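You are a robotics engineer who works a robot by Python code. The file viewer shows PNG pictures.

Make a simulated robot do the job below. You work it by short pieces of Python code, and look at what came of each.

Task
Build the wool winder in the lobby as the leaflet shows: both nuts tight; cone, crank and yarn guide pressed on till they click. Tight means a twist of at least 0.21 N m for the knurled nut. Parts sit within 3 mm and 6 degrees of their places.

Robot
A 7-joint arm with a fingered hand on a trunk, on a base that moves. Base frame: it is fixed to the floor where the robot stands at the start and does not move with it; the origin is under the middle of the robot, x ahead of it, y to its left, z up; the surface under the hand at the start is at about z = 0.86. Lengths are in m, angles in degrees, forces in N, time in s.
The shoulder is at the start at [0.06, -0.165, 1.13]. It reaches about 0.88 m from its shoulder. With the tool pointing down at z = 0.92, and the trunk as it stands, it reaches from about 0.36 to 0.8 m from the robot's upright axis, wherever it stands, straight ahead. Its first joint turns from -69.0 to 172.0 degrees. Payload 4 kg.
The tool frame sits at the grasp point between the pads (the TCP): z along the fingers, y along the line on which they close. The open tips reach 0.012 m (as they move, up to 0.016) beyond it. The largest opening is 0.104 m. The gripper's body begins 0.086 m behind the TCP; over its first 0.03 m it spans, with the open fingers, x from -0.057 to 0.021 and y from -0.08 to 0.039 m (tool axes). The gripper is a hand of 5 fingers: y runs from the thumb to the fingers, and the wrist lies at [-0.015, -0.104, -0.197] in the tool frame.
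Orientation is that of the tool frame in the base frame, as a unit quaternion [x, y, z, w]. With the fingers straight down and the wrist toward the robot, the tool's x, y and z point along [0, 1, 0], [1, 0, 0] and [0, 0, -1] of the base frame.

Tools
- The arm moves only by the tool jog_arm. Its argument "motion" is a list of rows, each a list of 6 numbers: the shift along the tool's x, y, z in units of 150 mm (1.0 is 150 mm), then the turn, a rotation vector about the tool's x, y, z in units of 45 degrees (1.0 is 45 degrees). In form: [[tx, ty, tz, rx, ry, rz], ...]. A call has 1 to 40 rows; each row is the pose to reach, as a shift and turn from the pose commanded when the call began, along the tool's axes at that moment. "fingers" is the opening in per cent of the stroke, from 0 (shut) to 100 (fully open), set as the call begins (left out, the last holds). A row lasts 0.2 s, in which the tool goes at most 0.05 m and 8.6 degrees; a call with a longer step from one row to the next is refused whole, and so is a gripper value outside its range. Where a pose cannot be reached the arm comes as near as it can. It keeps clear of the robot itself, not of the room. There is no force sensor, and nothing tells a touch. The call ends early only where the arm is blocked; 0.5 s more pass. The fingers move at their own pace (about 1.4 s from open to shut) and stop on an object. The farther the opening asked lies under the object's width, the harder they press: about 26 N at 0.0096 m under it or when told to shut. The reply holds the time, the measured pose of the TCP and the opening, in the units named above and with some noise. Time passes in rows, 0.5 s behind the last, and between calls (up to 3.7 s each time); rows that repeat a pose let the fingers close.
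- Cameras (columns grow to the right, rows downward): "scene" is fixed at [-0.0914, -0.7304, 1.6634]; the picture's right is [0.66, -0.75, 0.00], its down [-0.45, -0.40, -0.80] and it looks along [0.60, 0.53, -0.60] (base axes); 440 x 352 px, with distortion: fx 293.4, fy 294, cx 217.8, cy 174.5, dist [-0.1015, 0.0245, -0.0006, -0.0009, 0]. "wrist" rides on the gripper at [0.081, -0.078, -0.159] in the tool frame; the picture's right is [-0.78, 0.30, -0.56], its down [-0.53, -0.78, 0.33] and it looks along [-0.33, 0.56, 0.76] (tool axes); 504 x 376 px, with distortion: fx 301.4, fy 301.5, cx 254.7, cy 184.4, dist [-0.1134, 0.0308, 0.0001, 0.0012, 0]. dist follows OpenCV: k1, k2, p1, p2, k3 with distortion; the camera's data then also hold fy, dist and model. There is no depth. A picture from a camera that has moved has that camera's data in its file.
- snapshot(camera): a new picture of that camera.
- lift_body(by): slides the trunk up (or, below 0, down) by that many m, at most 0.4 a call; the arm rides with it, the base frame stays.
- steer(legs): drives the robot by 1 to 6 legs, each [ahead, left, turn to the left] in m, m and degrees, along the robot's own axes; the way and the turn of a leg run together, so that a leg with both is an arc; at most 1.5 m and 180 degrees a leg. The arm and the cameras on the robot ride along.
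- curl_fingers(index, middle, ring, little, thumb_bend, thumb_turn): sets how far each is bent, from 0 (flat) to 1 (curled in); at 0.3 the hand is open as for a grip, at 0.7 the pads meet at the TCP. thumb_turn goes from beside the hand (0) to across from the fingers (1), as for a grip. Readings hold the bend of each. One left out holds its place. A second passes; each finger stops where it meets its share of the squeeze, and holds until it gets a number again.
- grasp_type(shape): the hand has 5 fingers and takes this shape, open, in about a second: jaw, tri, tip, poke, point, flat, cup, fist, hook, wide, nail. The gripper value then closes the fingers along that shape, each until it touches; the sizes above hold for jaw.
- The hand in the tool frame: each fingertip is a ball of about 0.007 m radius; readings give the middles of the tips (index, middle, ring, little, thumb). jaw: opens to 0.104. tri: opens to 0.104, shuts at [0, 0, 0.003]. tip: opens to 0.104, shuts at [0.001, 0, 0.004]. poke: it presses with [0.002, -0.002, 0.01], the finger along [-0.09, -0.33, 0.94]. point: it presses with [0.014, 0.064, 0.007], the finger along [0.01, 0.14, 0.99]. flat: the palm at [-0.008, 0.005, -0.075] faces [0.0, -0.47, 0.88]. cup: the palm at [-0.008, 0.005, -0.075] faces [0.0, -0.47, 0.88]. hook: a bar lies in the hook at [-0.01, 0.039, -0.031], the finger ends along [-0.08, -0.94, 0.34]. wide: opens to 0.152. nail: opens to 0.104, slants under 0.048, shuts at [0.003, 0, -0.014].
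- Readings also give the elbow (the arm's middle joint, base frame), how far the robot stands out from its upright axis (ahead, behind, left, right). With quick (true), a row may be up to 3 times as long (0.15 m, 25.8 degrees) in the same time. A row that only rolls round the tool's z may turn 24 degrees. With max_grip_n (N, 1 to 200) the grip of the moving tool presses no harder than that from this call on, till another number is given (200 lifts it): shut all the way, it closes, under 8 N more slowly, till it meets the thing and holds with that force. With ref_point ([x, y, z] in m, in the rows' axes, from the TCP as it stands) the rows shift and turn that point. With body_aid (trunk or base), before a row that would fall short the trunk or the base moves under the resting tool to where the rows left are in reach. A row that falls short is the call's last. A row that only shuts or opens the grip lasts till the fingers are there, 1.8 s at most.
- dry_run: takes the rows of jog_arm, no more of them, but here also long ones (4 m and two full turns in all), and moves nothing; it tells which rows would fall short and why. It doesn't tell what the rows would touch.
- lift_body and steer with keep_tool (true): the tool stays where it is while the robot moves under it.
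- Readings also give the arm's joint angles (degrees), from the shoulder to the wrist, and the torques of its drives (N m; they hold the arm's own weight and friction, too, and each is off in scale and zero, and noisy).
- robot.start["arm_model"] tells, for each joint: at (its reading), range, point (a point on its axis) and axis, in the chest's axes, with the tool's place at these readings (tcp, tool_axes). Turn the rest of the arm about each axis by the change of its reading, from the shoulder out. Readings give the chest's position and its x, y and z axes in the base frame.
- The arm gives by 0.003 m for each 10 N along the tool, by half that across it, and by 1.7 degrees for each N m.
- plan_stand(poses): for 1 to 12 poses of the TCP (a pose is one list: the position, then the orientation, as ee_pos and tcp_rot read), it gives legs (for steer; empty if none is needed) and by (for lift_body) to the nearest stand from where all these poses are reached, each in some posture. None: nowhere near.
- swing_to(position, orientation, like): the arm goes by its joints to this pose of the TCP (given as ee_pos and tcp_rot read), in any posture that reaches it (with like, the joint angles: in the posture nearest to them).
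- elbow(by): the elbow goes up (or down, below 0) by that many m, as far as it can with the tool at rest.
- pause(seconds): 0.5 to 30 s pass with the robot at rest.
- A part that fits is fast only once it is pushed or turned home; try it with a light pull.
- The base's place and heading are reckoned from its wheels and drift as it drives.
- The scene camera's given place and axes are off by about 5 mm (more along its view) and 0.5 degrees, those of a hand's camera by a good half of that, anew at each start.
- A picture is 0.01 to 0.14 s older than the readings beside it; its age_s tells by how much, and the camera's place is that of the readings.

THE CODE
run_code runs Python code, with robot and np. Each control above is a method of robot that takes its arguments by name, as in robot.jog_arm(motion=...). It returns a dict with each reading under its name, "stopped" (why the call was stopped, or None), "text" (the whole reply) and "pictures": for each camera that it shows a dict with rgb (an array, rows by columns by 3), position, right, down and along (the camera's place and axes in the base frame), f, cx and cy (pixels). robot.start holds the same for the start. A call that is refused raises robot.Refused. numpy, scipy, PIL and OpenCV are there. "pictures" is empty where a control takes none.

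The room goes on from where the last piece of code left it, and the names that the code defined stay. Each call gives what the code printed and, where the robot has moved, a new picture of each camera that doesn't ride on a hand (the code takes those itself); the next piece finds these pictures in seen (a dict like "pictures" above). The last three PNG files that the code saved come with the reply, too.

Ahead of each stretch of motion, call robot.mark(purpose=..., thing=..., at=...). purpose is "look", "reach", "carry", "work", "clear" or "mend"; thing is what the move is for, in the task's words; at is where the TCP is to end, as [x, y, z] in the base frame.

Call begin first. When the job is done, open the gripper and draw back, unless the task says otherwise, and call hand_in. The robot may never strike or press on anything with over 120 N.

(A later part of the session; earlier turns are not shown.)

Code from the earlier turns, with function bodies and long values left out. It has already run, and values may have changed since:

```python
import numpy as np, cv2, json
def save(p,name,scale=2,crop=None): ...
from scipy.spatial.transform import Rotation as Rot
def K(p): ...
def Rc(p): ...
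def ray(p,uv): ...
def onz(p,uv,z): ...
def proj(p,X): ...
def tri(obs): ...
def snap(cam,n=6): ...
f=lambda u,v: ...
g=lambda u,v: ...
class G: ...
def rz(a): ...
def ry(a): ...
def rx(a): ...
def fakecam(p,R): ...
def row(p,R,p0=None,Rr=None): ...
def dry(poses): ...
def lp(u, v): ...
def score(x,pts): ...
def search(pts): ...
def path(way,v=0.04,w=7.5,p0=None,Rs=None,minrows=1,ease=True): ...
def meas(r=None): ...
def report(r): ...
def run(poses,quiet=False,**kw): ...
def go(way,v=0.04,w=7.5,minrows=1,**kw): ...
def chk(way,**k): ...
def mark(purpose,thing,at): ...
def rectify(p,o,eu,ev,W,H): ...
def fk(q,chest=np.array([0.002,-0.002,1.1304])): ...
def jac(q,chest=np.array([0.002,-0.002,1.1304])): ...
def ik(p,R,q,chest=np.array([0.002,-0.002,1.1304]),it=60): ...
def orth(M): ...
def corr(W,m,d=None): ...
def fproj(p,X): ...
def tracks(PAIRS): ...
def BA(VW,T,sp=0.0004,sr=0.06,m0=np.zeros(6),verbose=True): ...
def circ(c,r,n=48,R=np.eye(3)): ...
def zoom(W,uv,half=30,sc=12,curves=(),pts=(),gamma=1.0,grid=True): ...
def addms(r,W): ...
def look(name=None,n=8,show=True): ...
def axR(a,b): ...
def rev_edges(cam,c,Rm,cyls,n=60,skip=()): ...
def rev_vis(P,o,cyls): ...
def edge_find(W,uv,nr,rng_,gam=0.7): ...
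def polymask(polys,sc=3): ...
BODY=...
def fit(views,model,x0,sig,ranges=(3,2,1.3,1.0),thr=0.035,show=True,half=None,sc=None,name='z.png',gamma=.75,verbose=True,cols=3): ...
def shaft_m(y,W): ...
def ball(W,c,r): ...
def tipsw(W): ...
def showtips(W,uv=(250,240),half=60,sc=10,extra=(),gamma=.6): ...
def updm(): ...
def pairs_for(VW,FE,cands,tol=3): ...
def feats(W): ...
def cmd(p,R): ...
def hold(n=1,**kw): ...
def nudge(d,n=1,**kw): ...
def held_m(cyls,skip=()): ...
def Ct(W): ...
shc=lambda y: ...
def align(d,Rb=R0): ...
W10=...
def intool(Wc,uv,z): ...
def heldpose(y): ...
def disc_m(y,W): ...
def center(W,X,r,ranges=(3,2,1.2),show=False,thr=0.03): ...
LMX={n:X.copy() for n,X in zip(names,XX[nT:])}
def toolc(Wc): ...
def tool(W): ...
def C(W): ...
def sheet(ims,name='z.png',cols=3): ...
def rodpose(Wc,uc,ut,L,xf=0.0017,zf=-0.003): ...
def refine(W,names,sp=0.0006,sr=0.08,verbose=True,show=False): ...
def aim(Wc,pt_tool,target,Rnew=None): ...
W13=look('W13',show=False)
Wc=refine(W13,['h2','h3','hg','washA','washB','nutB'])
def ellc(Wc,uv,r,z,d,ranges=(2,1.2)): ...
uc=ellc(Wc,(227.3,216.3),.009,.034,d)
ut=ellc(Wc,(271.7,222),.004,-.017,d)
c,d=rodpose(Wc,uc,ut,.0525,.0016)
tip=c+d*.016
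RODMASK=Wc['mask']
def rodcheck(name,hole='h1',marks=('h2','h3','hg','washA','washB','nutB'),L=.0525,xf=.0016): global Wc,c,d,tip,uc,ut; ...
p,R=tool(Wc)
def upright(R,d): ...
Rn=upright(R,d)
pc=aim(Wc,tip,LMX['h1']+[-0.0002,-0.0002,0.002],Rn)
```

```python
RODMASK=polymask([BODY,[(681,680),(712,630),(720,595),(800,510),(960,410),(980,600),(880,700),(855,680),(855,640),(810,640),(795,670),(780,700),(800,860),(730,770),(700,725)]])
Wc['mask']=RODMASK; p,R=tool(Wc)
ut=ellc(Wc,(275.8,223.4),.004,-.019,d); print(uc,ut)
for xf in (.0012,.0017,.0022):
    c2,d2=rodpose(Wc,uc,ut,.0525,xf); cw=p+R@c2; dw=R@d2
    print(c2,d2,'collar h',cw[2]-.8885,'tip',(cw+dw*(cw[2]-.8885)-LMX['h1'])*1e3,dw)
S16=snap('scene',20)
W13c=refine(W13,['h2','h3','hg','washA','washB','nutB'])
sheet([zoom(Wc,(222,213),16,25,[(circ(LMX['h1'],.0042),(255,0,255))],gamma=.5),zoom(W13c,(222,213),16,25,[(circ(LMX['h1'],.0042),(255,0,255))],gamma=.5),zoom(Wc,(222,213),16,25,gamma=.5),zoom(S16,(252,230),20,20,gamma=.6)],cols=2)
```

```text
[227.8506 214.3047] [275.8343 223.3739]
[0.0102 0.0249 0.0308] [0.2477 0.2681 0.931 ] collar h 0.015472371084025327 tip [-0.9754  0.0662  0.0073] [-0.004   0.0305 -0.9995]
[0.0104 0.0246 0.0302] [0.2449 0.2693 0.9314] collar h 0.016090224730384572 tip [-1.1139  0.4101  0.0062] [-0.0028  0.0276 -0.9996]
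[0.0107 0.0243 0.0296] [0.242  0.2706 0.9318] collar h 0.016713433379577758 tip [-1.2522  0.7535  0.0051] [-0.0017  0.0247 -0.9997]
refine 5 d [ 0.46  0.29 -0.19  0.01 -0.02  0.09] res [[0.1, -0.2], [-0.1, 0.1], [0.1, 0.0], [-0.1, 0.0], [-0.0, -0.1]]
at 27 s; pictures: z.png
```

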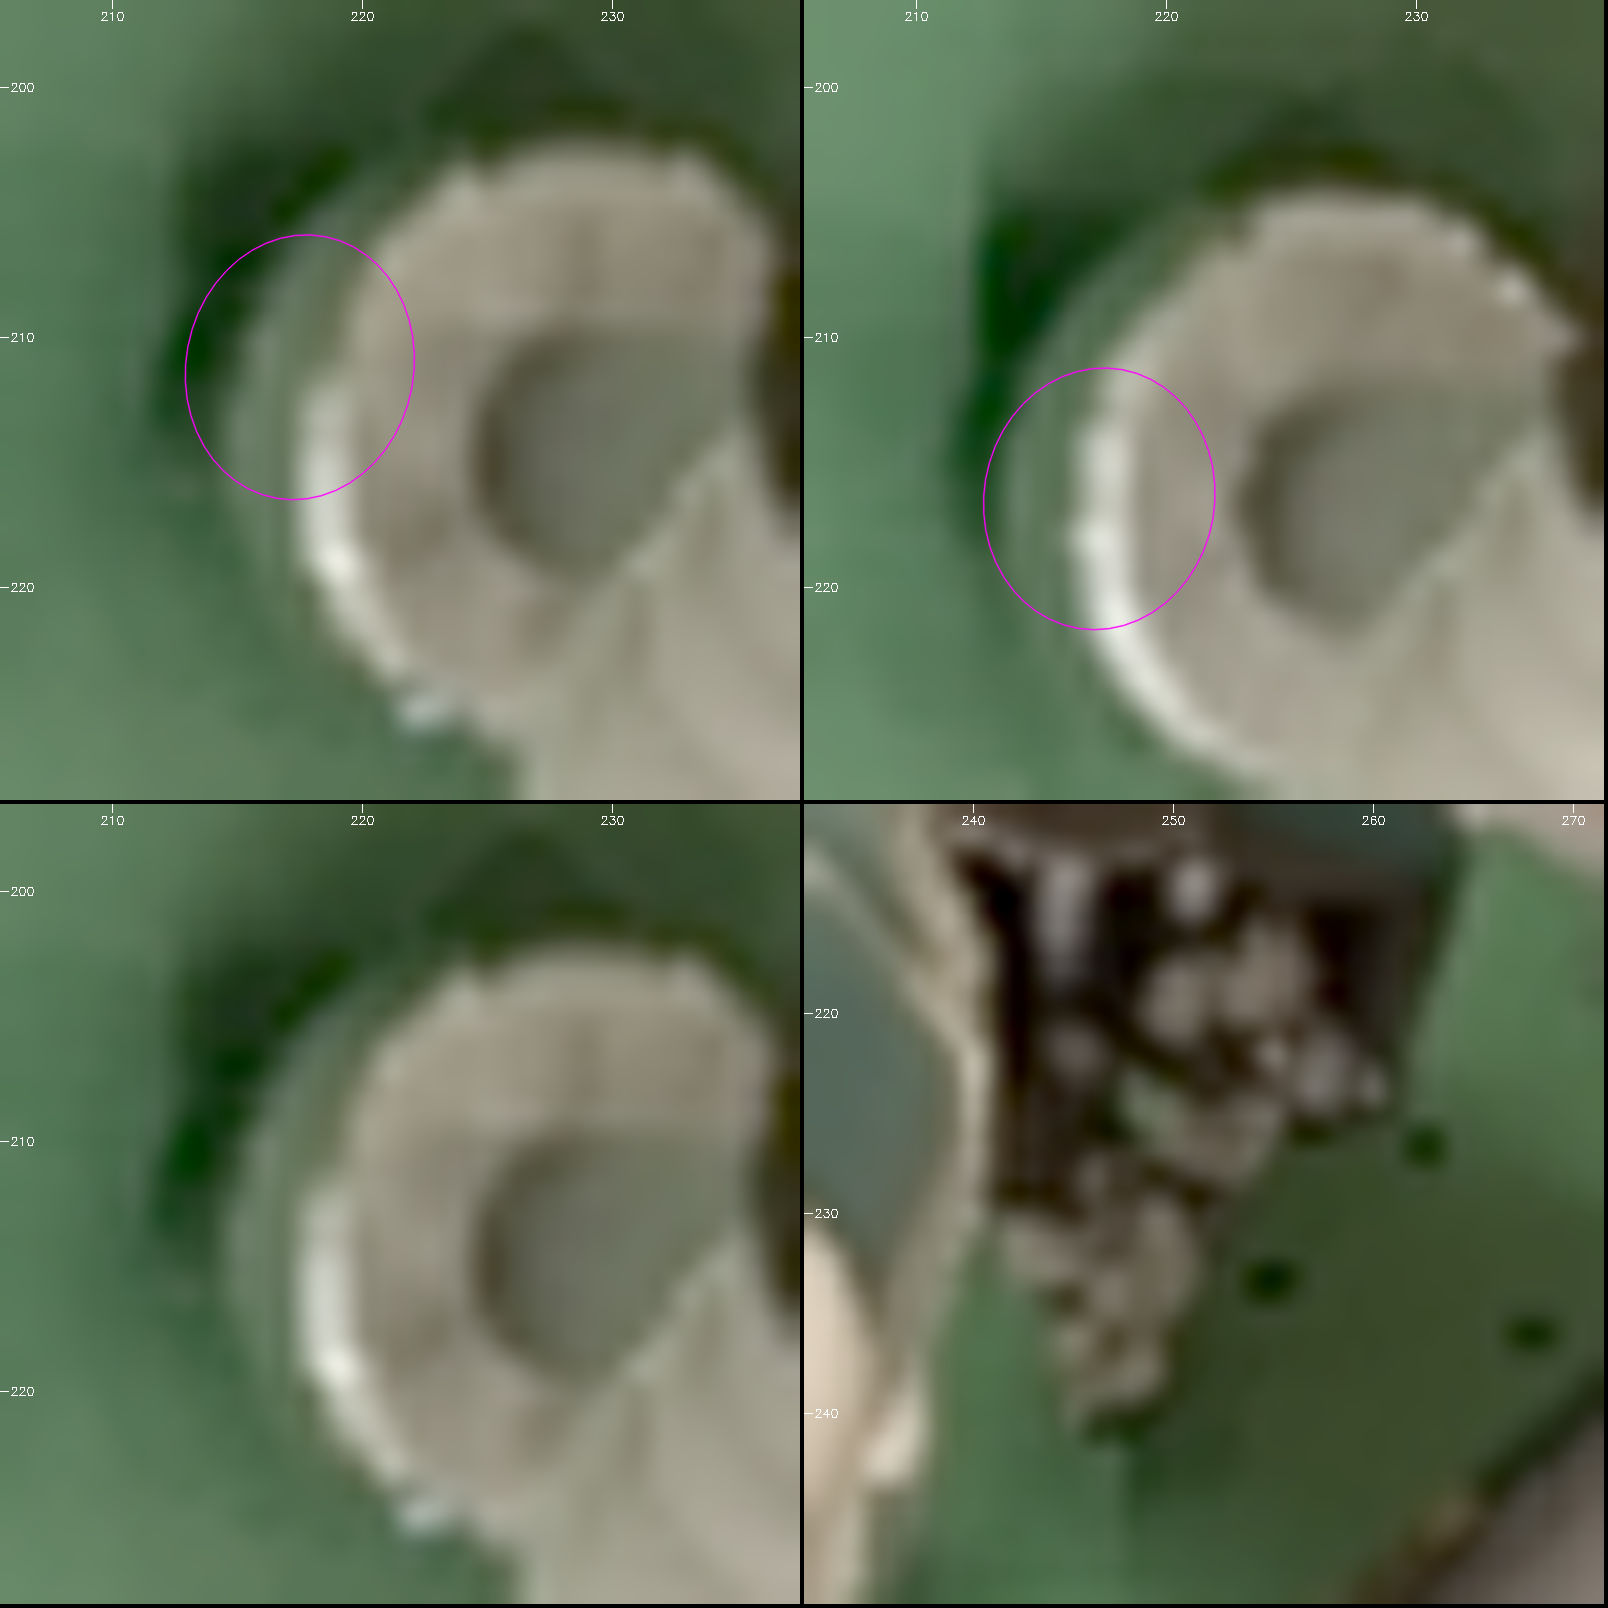

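```python
XF=.0029; DP=.0177
def rodcheck(name,ut0=None,hole='h1',marks=('h2','h3','hg','washA','washB','nutB'),L=.0525):
    global c,d,uc,ut,Wc,tip
    W=look(name,show=False); W['mask']=W10['mask']
    Wc=refine(W,marks); Wc['mask']=RODMASK; p,R=tool(Wc)
    u0=uc.copy(); uc=ellc(Wc,uc,.009,c[2],d,(3,2,1.2))
    ut=ellc(Wc,ut+np.array([max(0,(uc-u0)[0])*1.7,0]) if ut0 is None else ut0,.004,c[2]-L*d[2],d,(3,2,1.2))
    c,d=rodpose(Wc,uc,ut,L,XF); tip=c+d*DP
    print('p',p*1e3,'uc',uc,'ut',ut,'c',c,'tip-hole mm',(p+R@tip-LMX[hole])*1e3,'dir',R@d)
    sheet([zoom(Wc,(246,218),42,16,[circ(p+R@(c+d*k),.004) for k in (DP,-L)]+[circ(p+R@c,.009),(circ(LMX[hole],.0042),(255,0,255))],gamma=.6)])
c,d=rodpose(Wc,uc,ut,.0525,XF); print((p+R@(c+d*DP)-LMX['h1'])*1e3)
r=run([(G.p+[0,0,0.0025],G.R),(G.p+[0.0006,-0.002,0.0025],G.R)])
rodcheck('W17')
```

```text
[-1.4454  1.2355 -0.1011]
t 28.1 stop None pos [ 0.4478 -0.3767  0.9436] err mm [0.  0.5 1.7] rot [ 0.1 -0.  -0.1] gap 0.0002 q [106.9, 80.5, -121.6, 114.9, 62.4, -65.6, 38.7]
tool [ 0.4486 -0.3747  0.9425] off mm [0.83 2.52 0.65] rot [ 0.03 -0.05  0.05]
refine 4 d [-0.81 -0.54  1.04 -0.06  0.03 -0.  ] res [[0.0, -0.0], [0.0, 0.0], [-0.2, 0.1], [0.1, -0.0]]
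p [ 447.6998 -375.3542  943.6434] uc [228.7793 212.9083] ut [275.2729 223.9881] c [0.0108 0.0251 0.0284] tip-hole mm [ 1.4906 -0.5392  1.6084] dir [ 0.0342  0.0177 -0.9993]
at 28 s; pictures: scene, z.png
```

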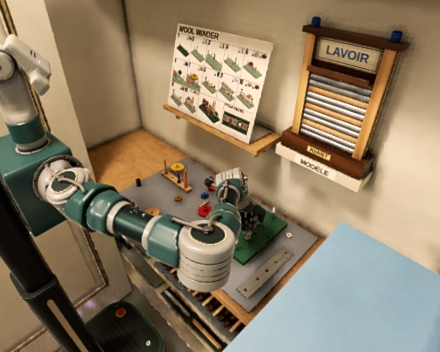

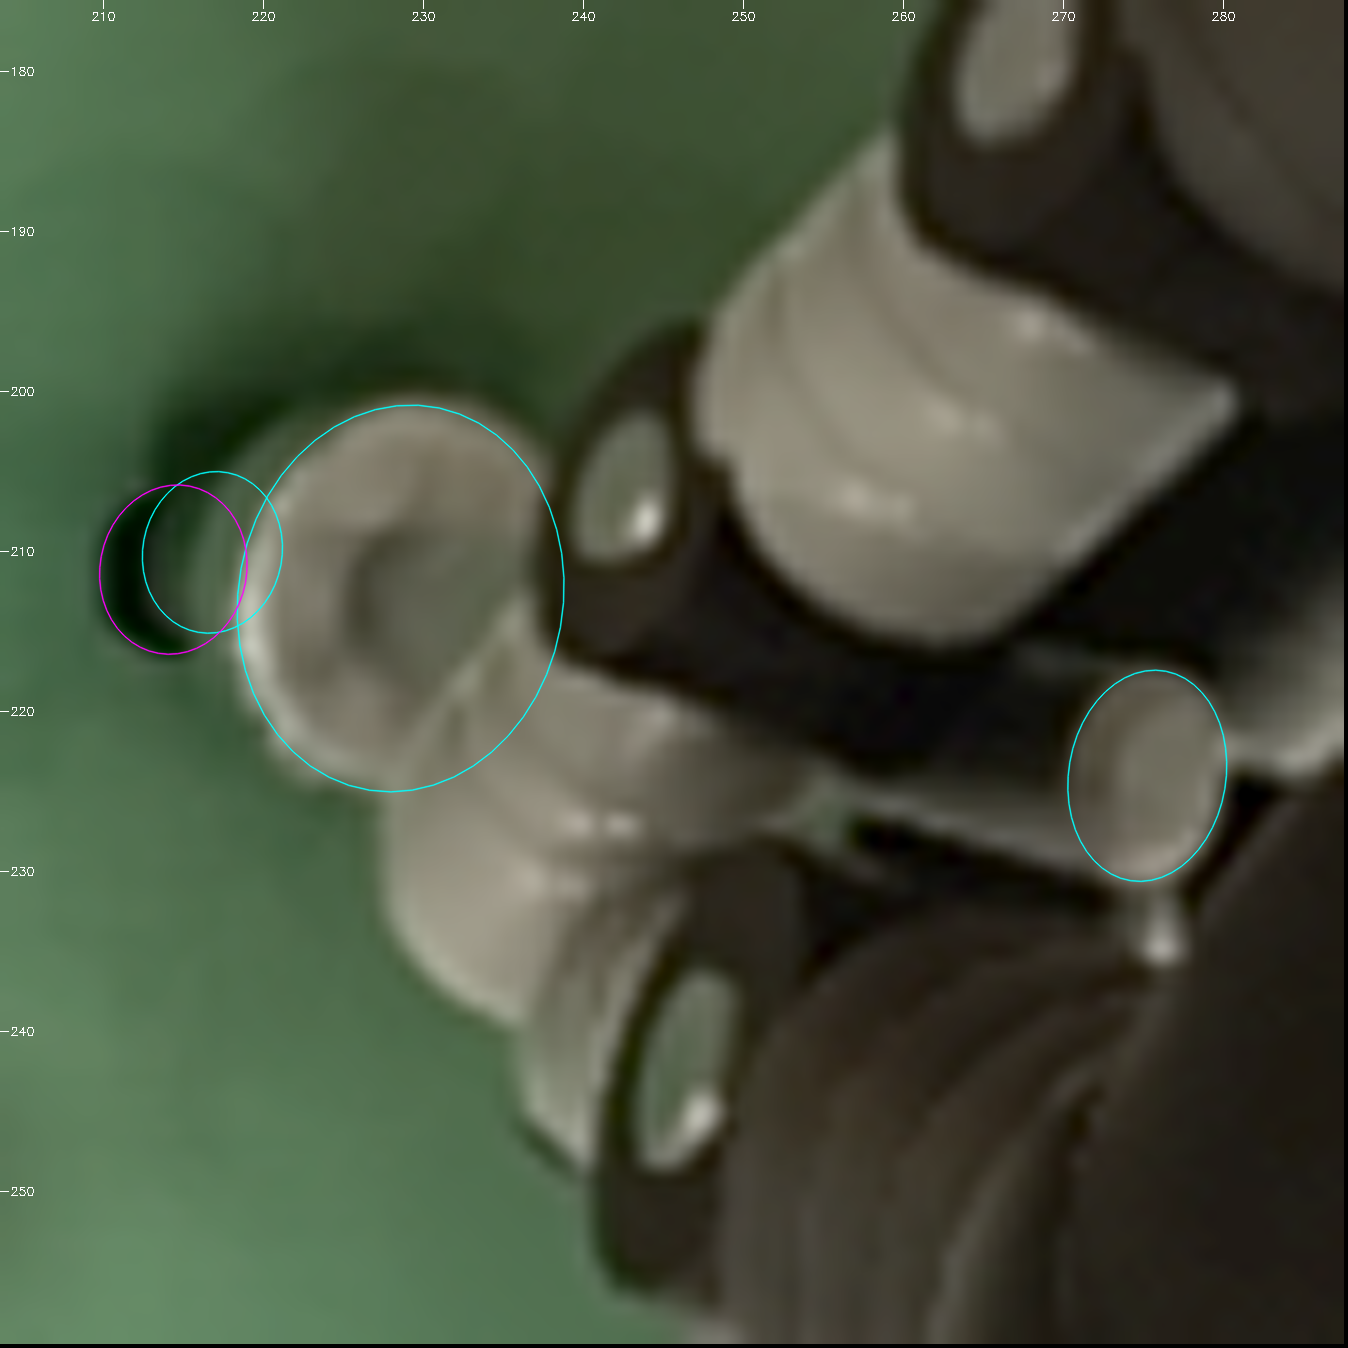

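```python
print(r['fingertips'],r['bend'])
rodcheck('W18')
```

```text
[[0.0078, 0.0043, 0.0039], [-0.009, 0.0032, 0.0017], [-0.0245, -0.0047, -0.0645], [-0.0373, -0.0051, -0.0705], [-0.0002, 0.0006, 0.0007]] [0.71, 0.71, 1.0, 1.0, 0.7, 1.0]
tool [ 0.4487 -0.3747  0.9426] off mm [0.93 2.51 0.74] rot [ 0.03 -0.06  0.04]
refine 4 d [-0.74 -0.61  0.77 -0.08  0.02 -0.01] res [[0.1, 0.0], [0.0, 0.1], [0.0, 0.1], [-0.2, -0.1]]
p [ 447.8857 -375.49    943.4968] uc [228.9601 213.141 ] ut [275.6266 223.9278] c [0.0107 0.0249 0.0282] tip-hole mm [ 1.4867 -0.7862  1.7546] dir [ 0.0306  0.0157 -0.9994]
at 28 s; pictures: z.png
```

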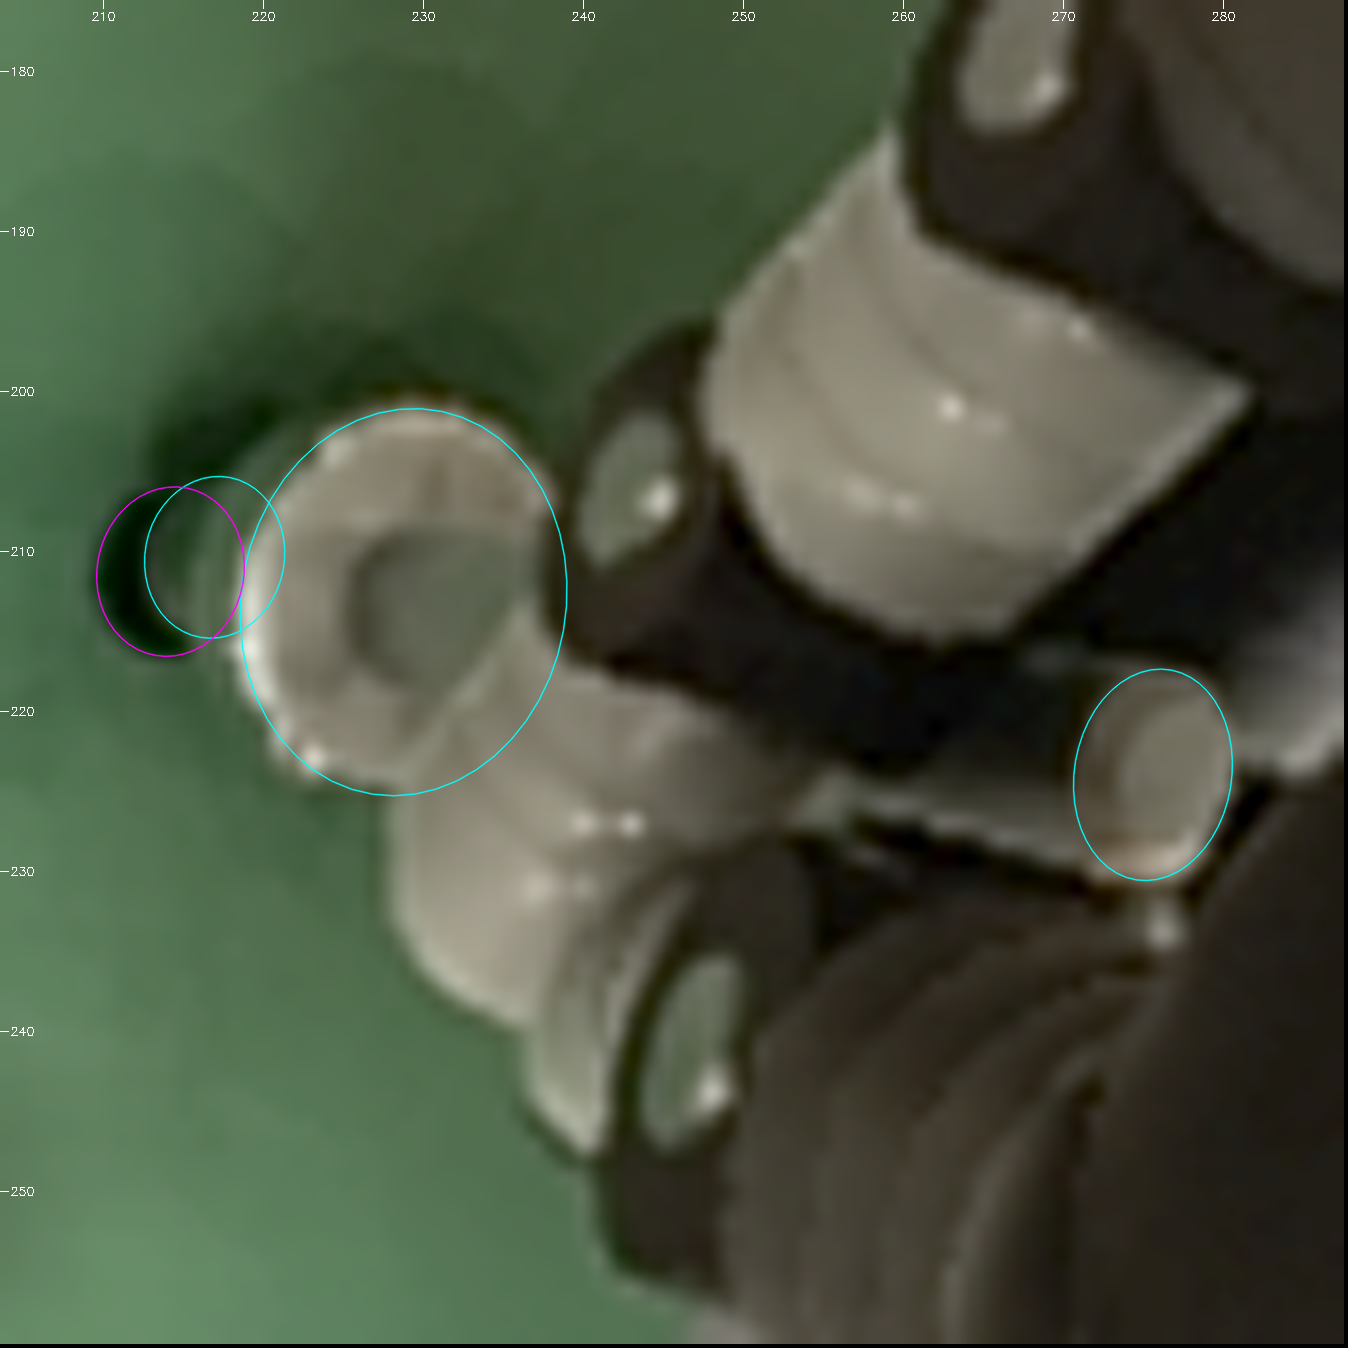

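```python
XF=.0025
r=run([(G.p+[-0.0014,0.0013,-0.0005],G.R)])
print(r['fingertips'])
rodcheck('W19')
```

```text
t 29.2 stop None pos [ 0.446  -0.3749  0.942 ] err mm [-0.4  1.   0.6] rot [ 0.1 -0.  -0.1] gap 0.0002 q [106.8, 80.5, -121.7, 115.3, 62.1, -65.6, 39.1]
[[0.0078, 0.0043, 0.0039], [-0.009, 0.0032, 0.0017], [-0.0252, -0.0044, -0.0652], [-0.0373, -0.0051, -0.0705], [-0.0001, 0.0024, 0.0006]]
tool [ 0.4474 -0.3739  0.9427] off mm [1.01 1.96 1.34] rot [-0.02 -0.05 -0.  ]
refine 4 d [-0.72  0.09 -0.08  0.    0.06  0.03] res [[0.1, -0.0], [-0.1, 0.0], [-0.0, 0.1], [-0.0, -0.0]]
p [ 446.5462 -373.811   942.5648] uc [228.3963 212.3428] ut [274.9626 225.2317] c [0.0112 0.0255 0.0288] tip-hole mm [0.8885 1.557  0.0558] dir [ 0.0499  0.0354 -0.9981]
at 29 s; pictures: scene, z.png
```

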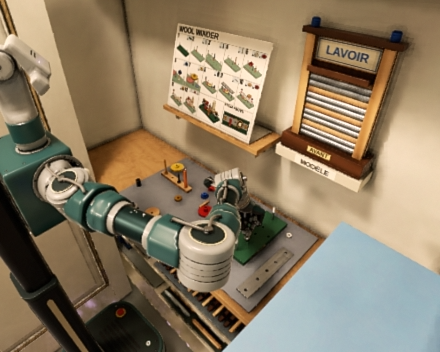

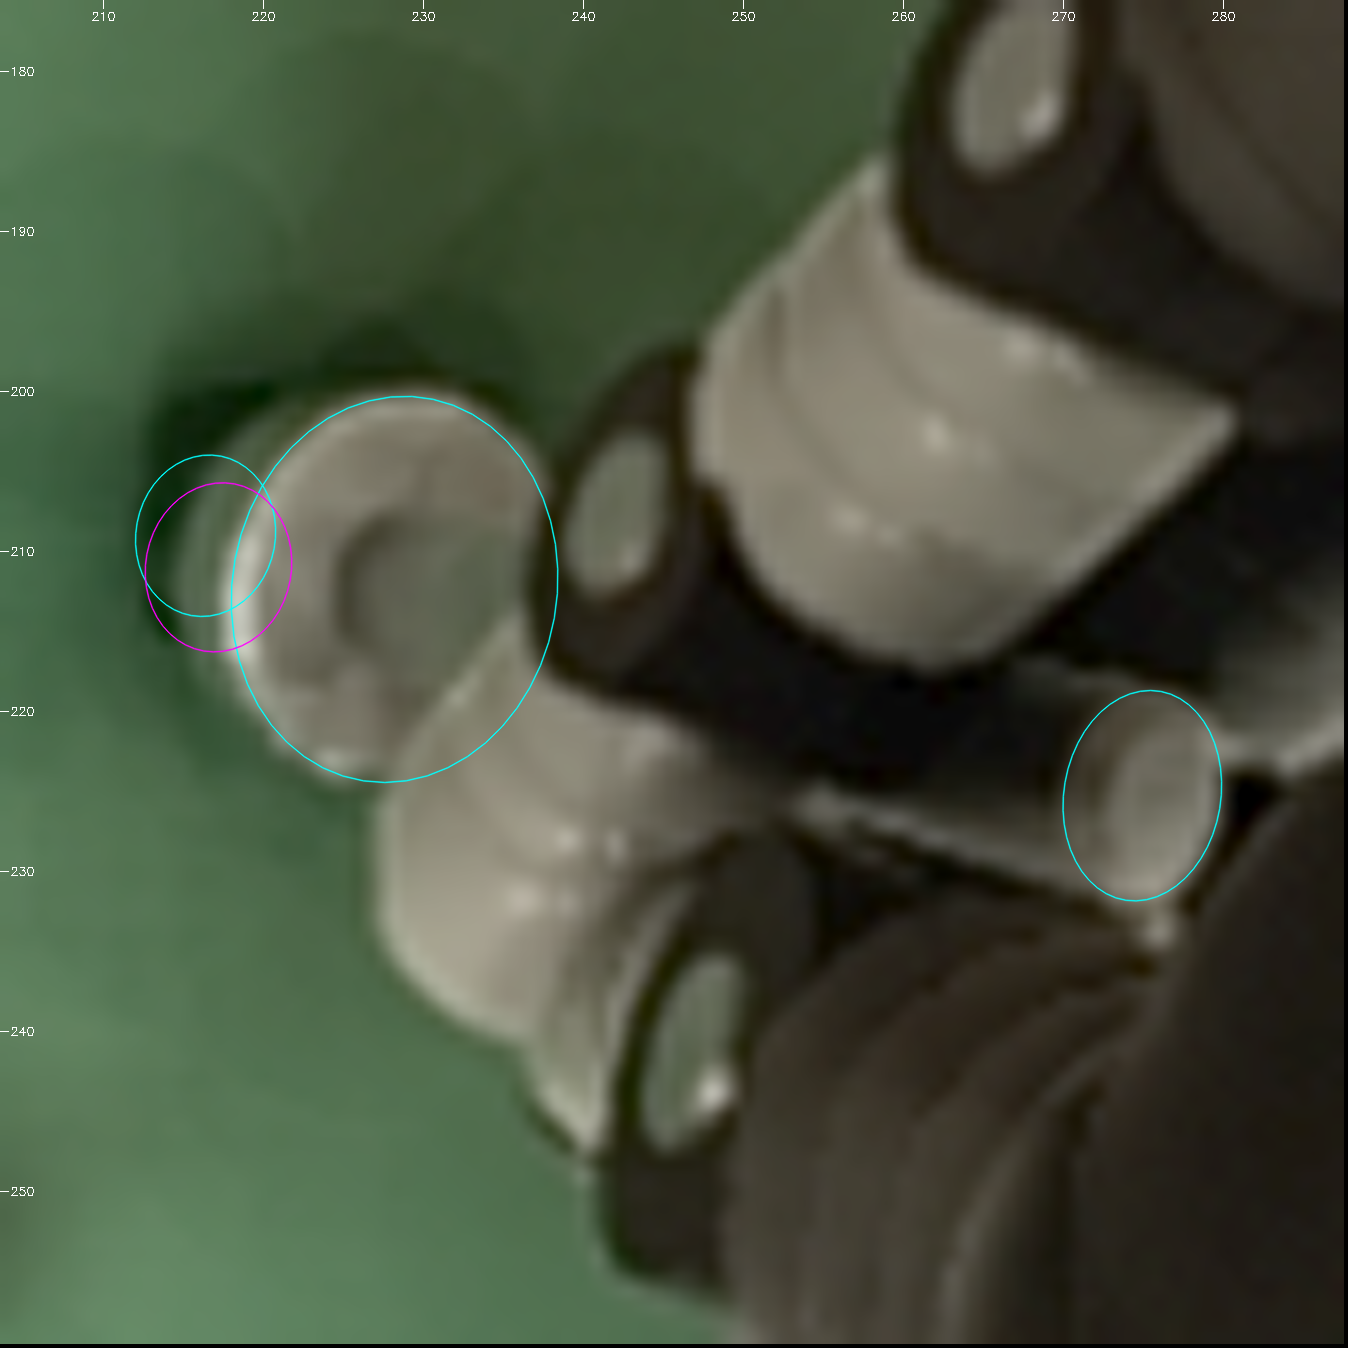

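```python
r=run([(G.p+[-0.0010,-0.0018,0.0004],G.R),(G.p+[-0.0010,-0.0017,-0.001],G.R),(G.p+[-0.0009,-0.0015,-0.003],G.R)])
print(r['fingertips'])
rodcheck('W20')
```

```text
t 30.6 stop None pos [ 0.4453 -0.376   0.9392] err mm [-0.2  1.4  0.8] rot [-0.  -0.3 -0.1] gap 0.0002 q [106.4, 80.7, -121.7, 115.3, 61.7, -65.2, 39.2]
[[0.0082, 0.0029, 0.0021], [-0.009, 0.0026, 0.0031], [-0.0253, -0.0049, -0.0655], [-0.0373, -0.0051, -0.0705], [-0.0001, 0.0024, 0.0006]]
tool [ 0.445  -0.3755  0.9404] off mm [-0.42  1.91  2.03] rot [-0.1  -0.11 -0.05]
refine 4 d [ 0.14  0.64 -0.32  0.02  0.01  0.1 ] res [[0.1, -0.1], [-0.0, 0.0], [0.0, 0.0], [-0.2, 0.1]]
p [ 445.3658 -374.7382  940.0304] uc [229.1719 212.1645] ut [276.4279 226.4597] c [0.0112 0.0251 0.0273] tip-hole mm [ 0.0926  1.1591 -0.9589] dir [ 0.063   0.0464 -0.9969]
at 31 s; pictures: scene, z.png
```

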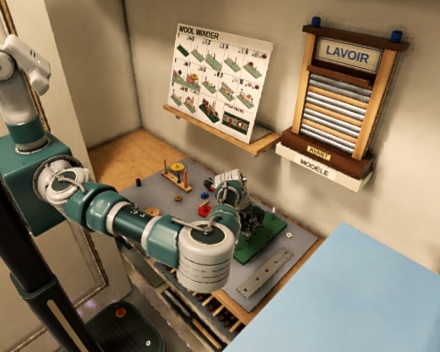

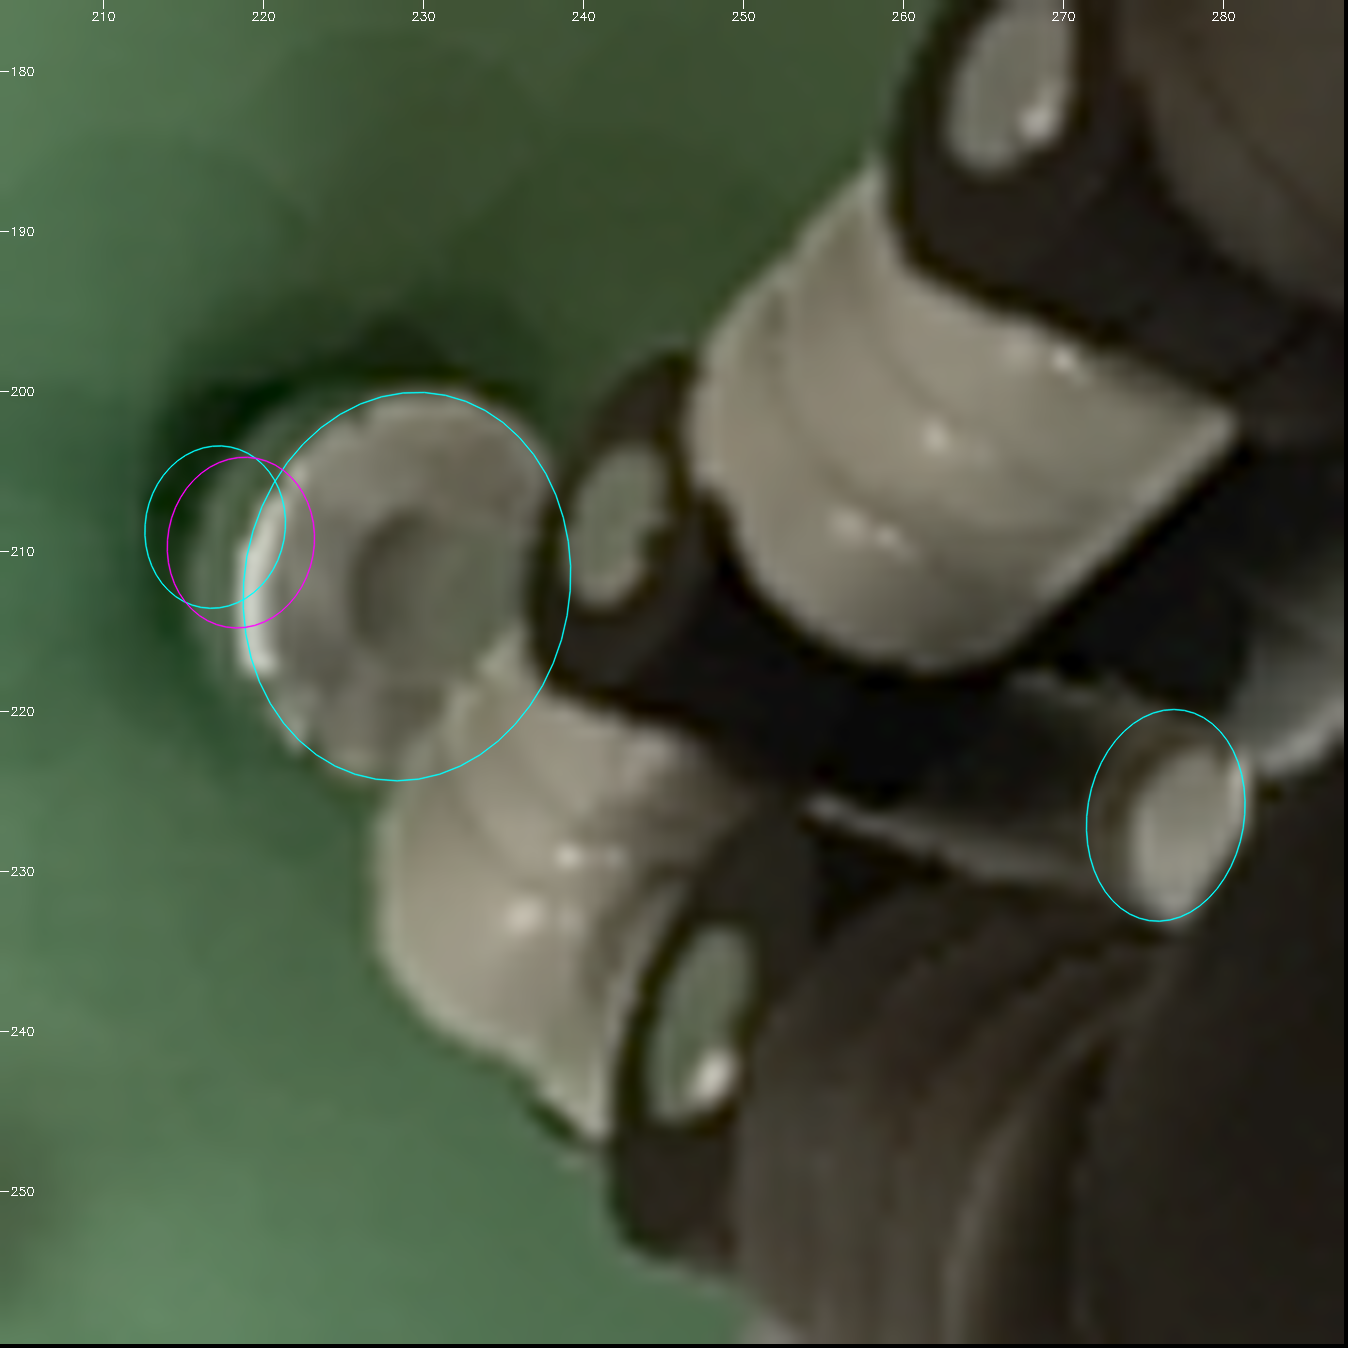

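```python
def lean(R,d,w):
    v=R@d; w=np.array(w,float); w/=np.linalg.norm(w); ax=np.cross(v,w); s_=np.linalg.norm(ax); return Rot.from_rotvec(ax/max(s_,1e-9)*np.arcsin(s_)).as_matrix()@R
XF=.003; p,R=tool(Wc); c,d=rodpose(Wc,uc,ut,.0525,XF); tip=c+d*DP; print((p+R@tip-LMX['h1'])*1e3)
Rn=lean(R,d,(-0.035,-0.035,-1))
pc=aim(Wc,tip,LMX['h1']+[-0.0022,-0.0022,0.002],Rn); print(pc[0]-G.p)
r=run([(G.p+[0,0,0.003],G.R)]+path([pc],p0=G.p+[0,0,0.003],minrows=2))
print(r['fingertips'])
rodcheck('W21')
```

```text
[-0.0505  1.4717 -0.3532]
[0.0031 0.0005 0.0041]
t 31.8 stop None pos [ 0.4481 -0.3756  0.9437] err mm [-0.4  1.3  1.3] rot [-0.3  0.   0. ] gap 0.0002 q [106.3, 75.2, -121.5, 112.7, 64.1, -72.1, 38.6]
[[0.0082, 0.0029, 0.0021], [-0.009, 0.0026, 0.0031], [-0.0253, -0.0049, -0.0655], [-0.0373, -0.0051, -0.0705], [0.0, 0.0025, 0.001]]
tool [ 0.4469 -0.3755  0.9427] off mm [-1.6   1.37  0.32] rot [-0.24  0.01  0.  ]
refine 4 d [-0.14  0.87  1.77  0.   -0.03  0.09] res [[0.2, -0.1], [-0.0, 0.0], [-0.1, 0.2], [0.0, -0.2]]
p [ 447.0743 -374.6305  944.5134] uc [228.2322 210.8908] ut [276.0761 226.4126] c [0.0124 0.0255 0.027 ] tip-hole mm [-3.0536 -1.5447  1.5445] dir [-0.0291 -0.0139 -0.9995]
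at 32 s; pictures: scene, z.png
```

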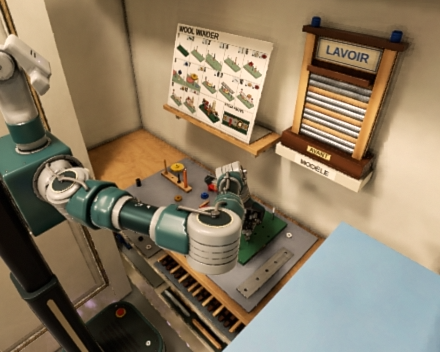

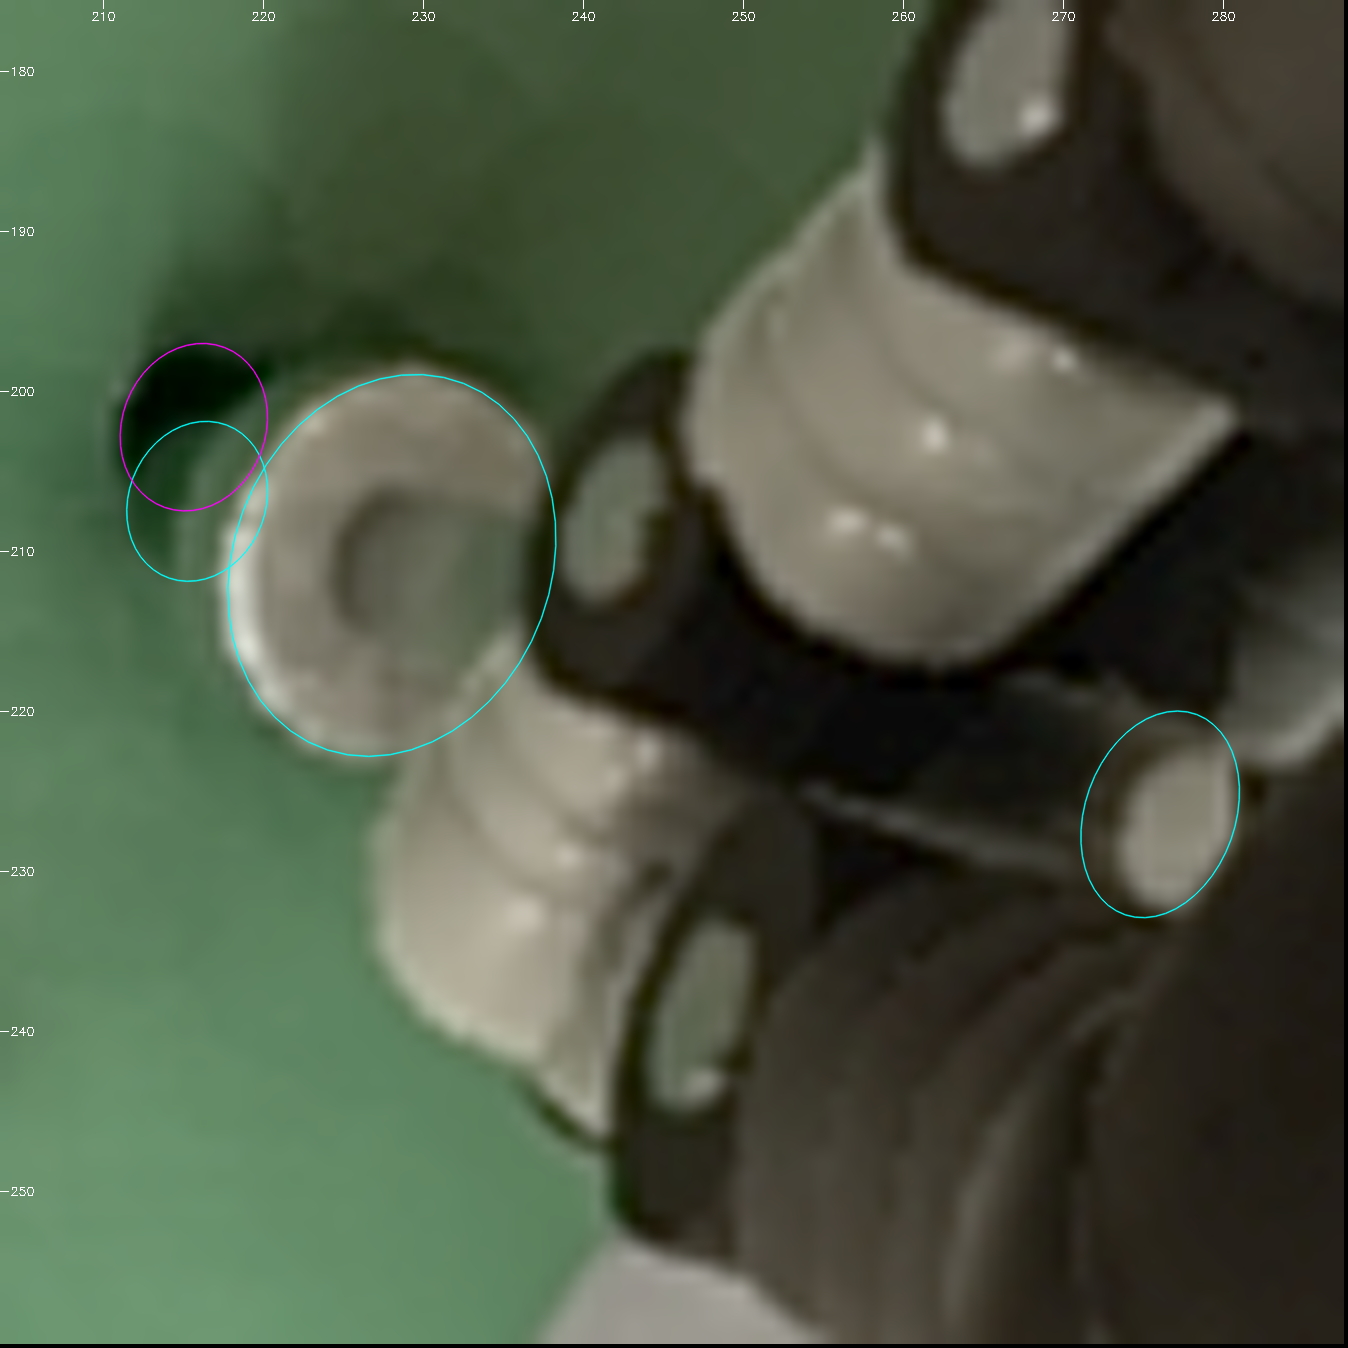

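```python
b=G.p.copy()
r=run([(b+np.array(q)*1e-3,G.R) for q in [(0.8,0.5,-1.9),(1.7,1.0,-2.5),(2.6,1.5,-2.9),(3.5,2.0,-3.5),(3.7,2.1,-5.0)]])
print(r['fingertips'])
rodcheck('W22')
```

```text
t 33.0 stop None pos [ 0.4526 -0.3745  0.939 ] err mm [0.4 0.3 1.6] rot [-0.3 -0.1  0.1] gap 0.0002 q [105.5, 74.2, -121.5, 111.7, 64.0, -71.3, 39.1]
[[0.0082, 0.0029, 0.0021], [-0.009, 0.0026, 0.0031], [-0.0253, -0.0049, -0.0655], [-0.0373, -0.0051, -0.0705], [0.0, 0.0025, 0.001]]
tool [ 0.4526 -0.3731  0.9396] off mm [0.41 1.68 2.22] rot [-0.26 -0.1   0.24]
refine 4 d [-0.43  0.06  0.97  0.01  0.02 -0.06] res [[0.1, -0.0], [-0.1, 0.1], [-0.1, 0.0], [0.2, -0.1]]
p [ 452.0418 -373.0722  940.5821] uc [227.7452 212.4248] ut [276.132  225.8933] c [0.0121 0.0244 0.0275] tip-hole mm [ 0.3598 -0.4747 -2.2586] dir [-0.0546 -0.0242 -0.9982]
at 33 s; pictures: scene, z.png
```

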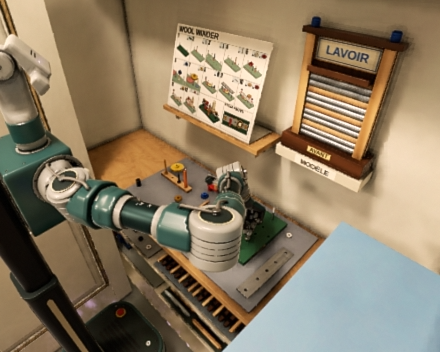

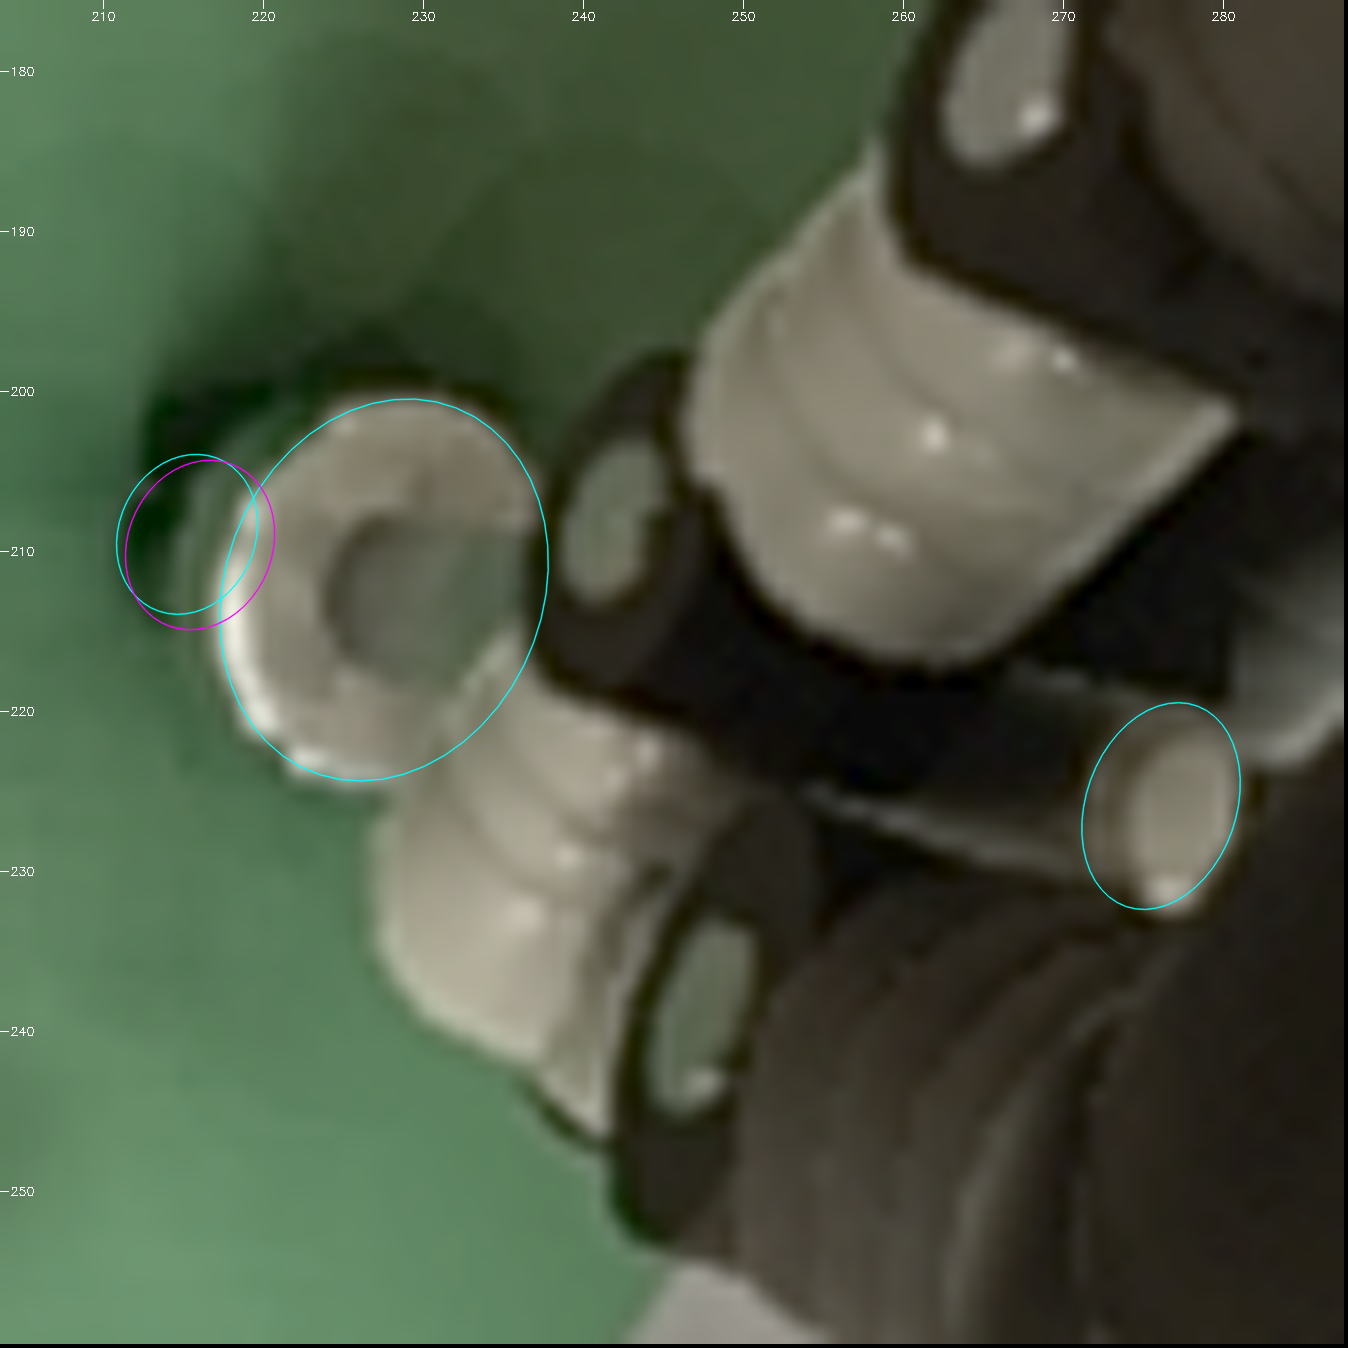

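```python
b=G.p.copy()
r=run([(b+np.array(q)*1e-3,G.R) for q in [(-1.5,-0.4,-1.0),(-2.8,-0.7,-3.0),(-3.0,-0.7,-6.0),(-3.0,-0.7,-9),(-3.0,-0.7,-12)]])
print(r['fingertips'])
rodcheck('W23')
```

```text
t 34.6 stop None pos [ 0.4488 -0.3751  0.9267] err mm [-0.4  0.4  1.3] rot [-0.3 -0.1  0.1] gap 0.0002 q [103.9, 74.3, -121.9, 111.6, 62.6, -69.8, 39.9]
[[0.0082, 0.0029, 0.0021], [-0.009, 0.0026, 0.0031], [-0.0253, -0.0049, -0.0655], [-0.0373, -0.0051, -0.0705], [0.0007, 0.0018, 0.0016]]
tool [ 0.4483 -0.3741  0.9281] off mm [-0.94  1.36  2.65] rot [-0.28 -0.1  -0.01]
refine 4 d [ 0.37  0.04  0.36  0.01 -0.01  0.08] res [[0.3, -0.3], [-0.1, 0.0], [-0.1, 0.1], [0.4, -0.1]]
p [ 448.8513 -374.0484  928.398 ] uc [228.371  210.1969] ut [276.7772 226.388 ] c [0.0126 0.0258 0.0266] tip-hole mm [ -0.6941  -0.3844 -14.3201] dir [-0.0238 -0.0021 -0.9997]
at 35 s; pictures: scene, z.png
```

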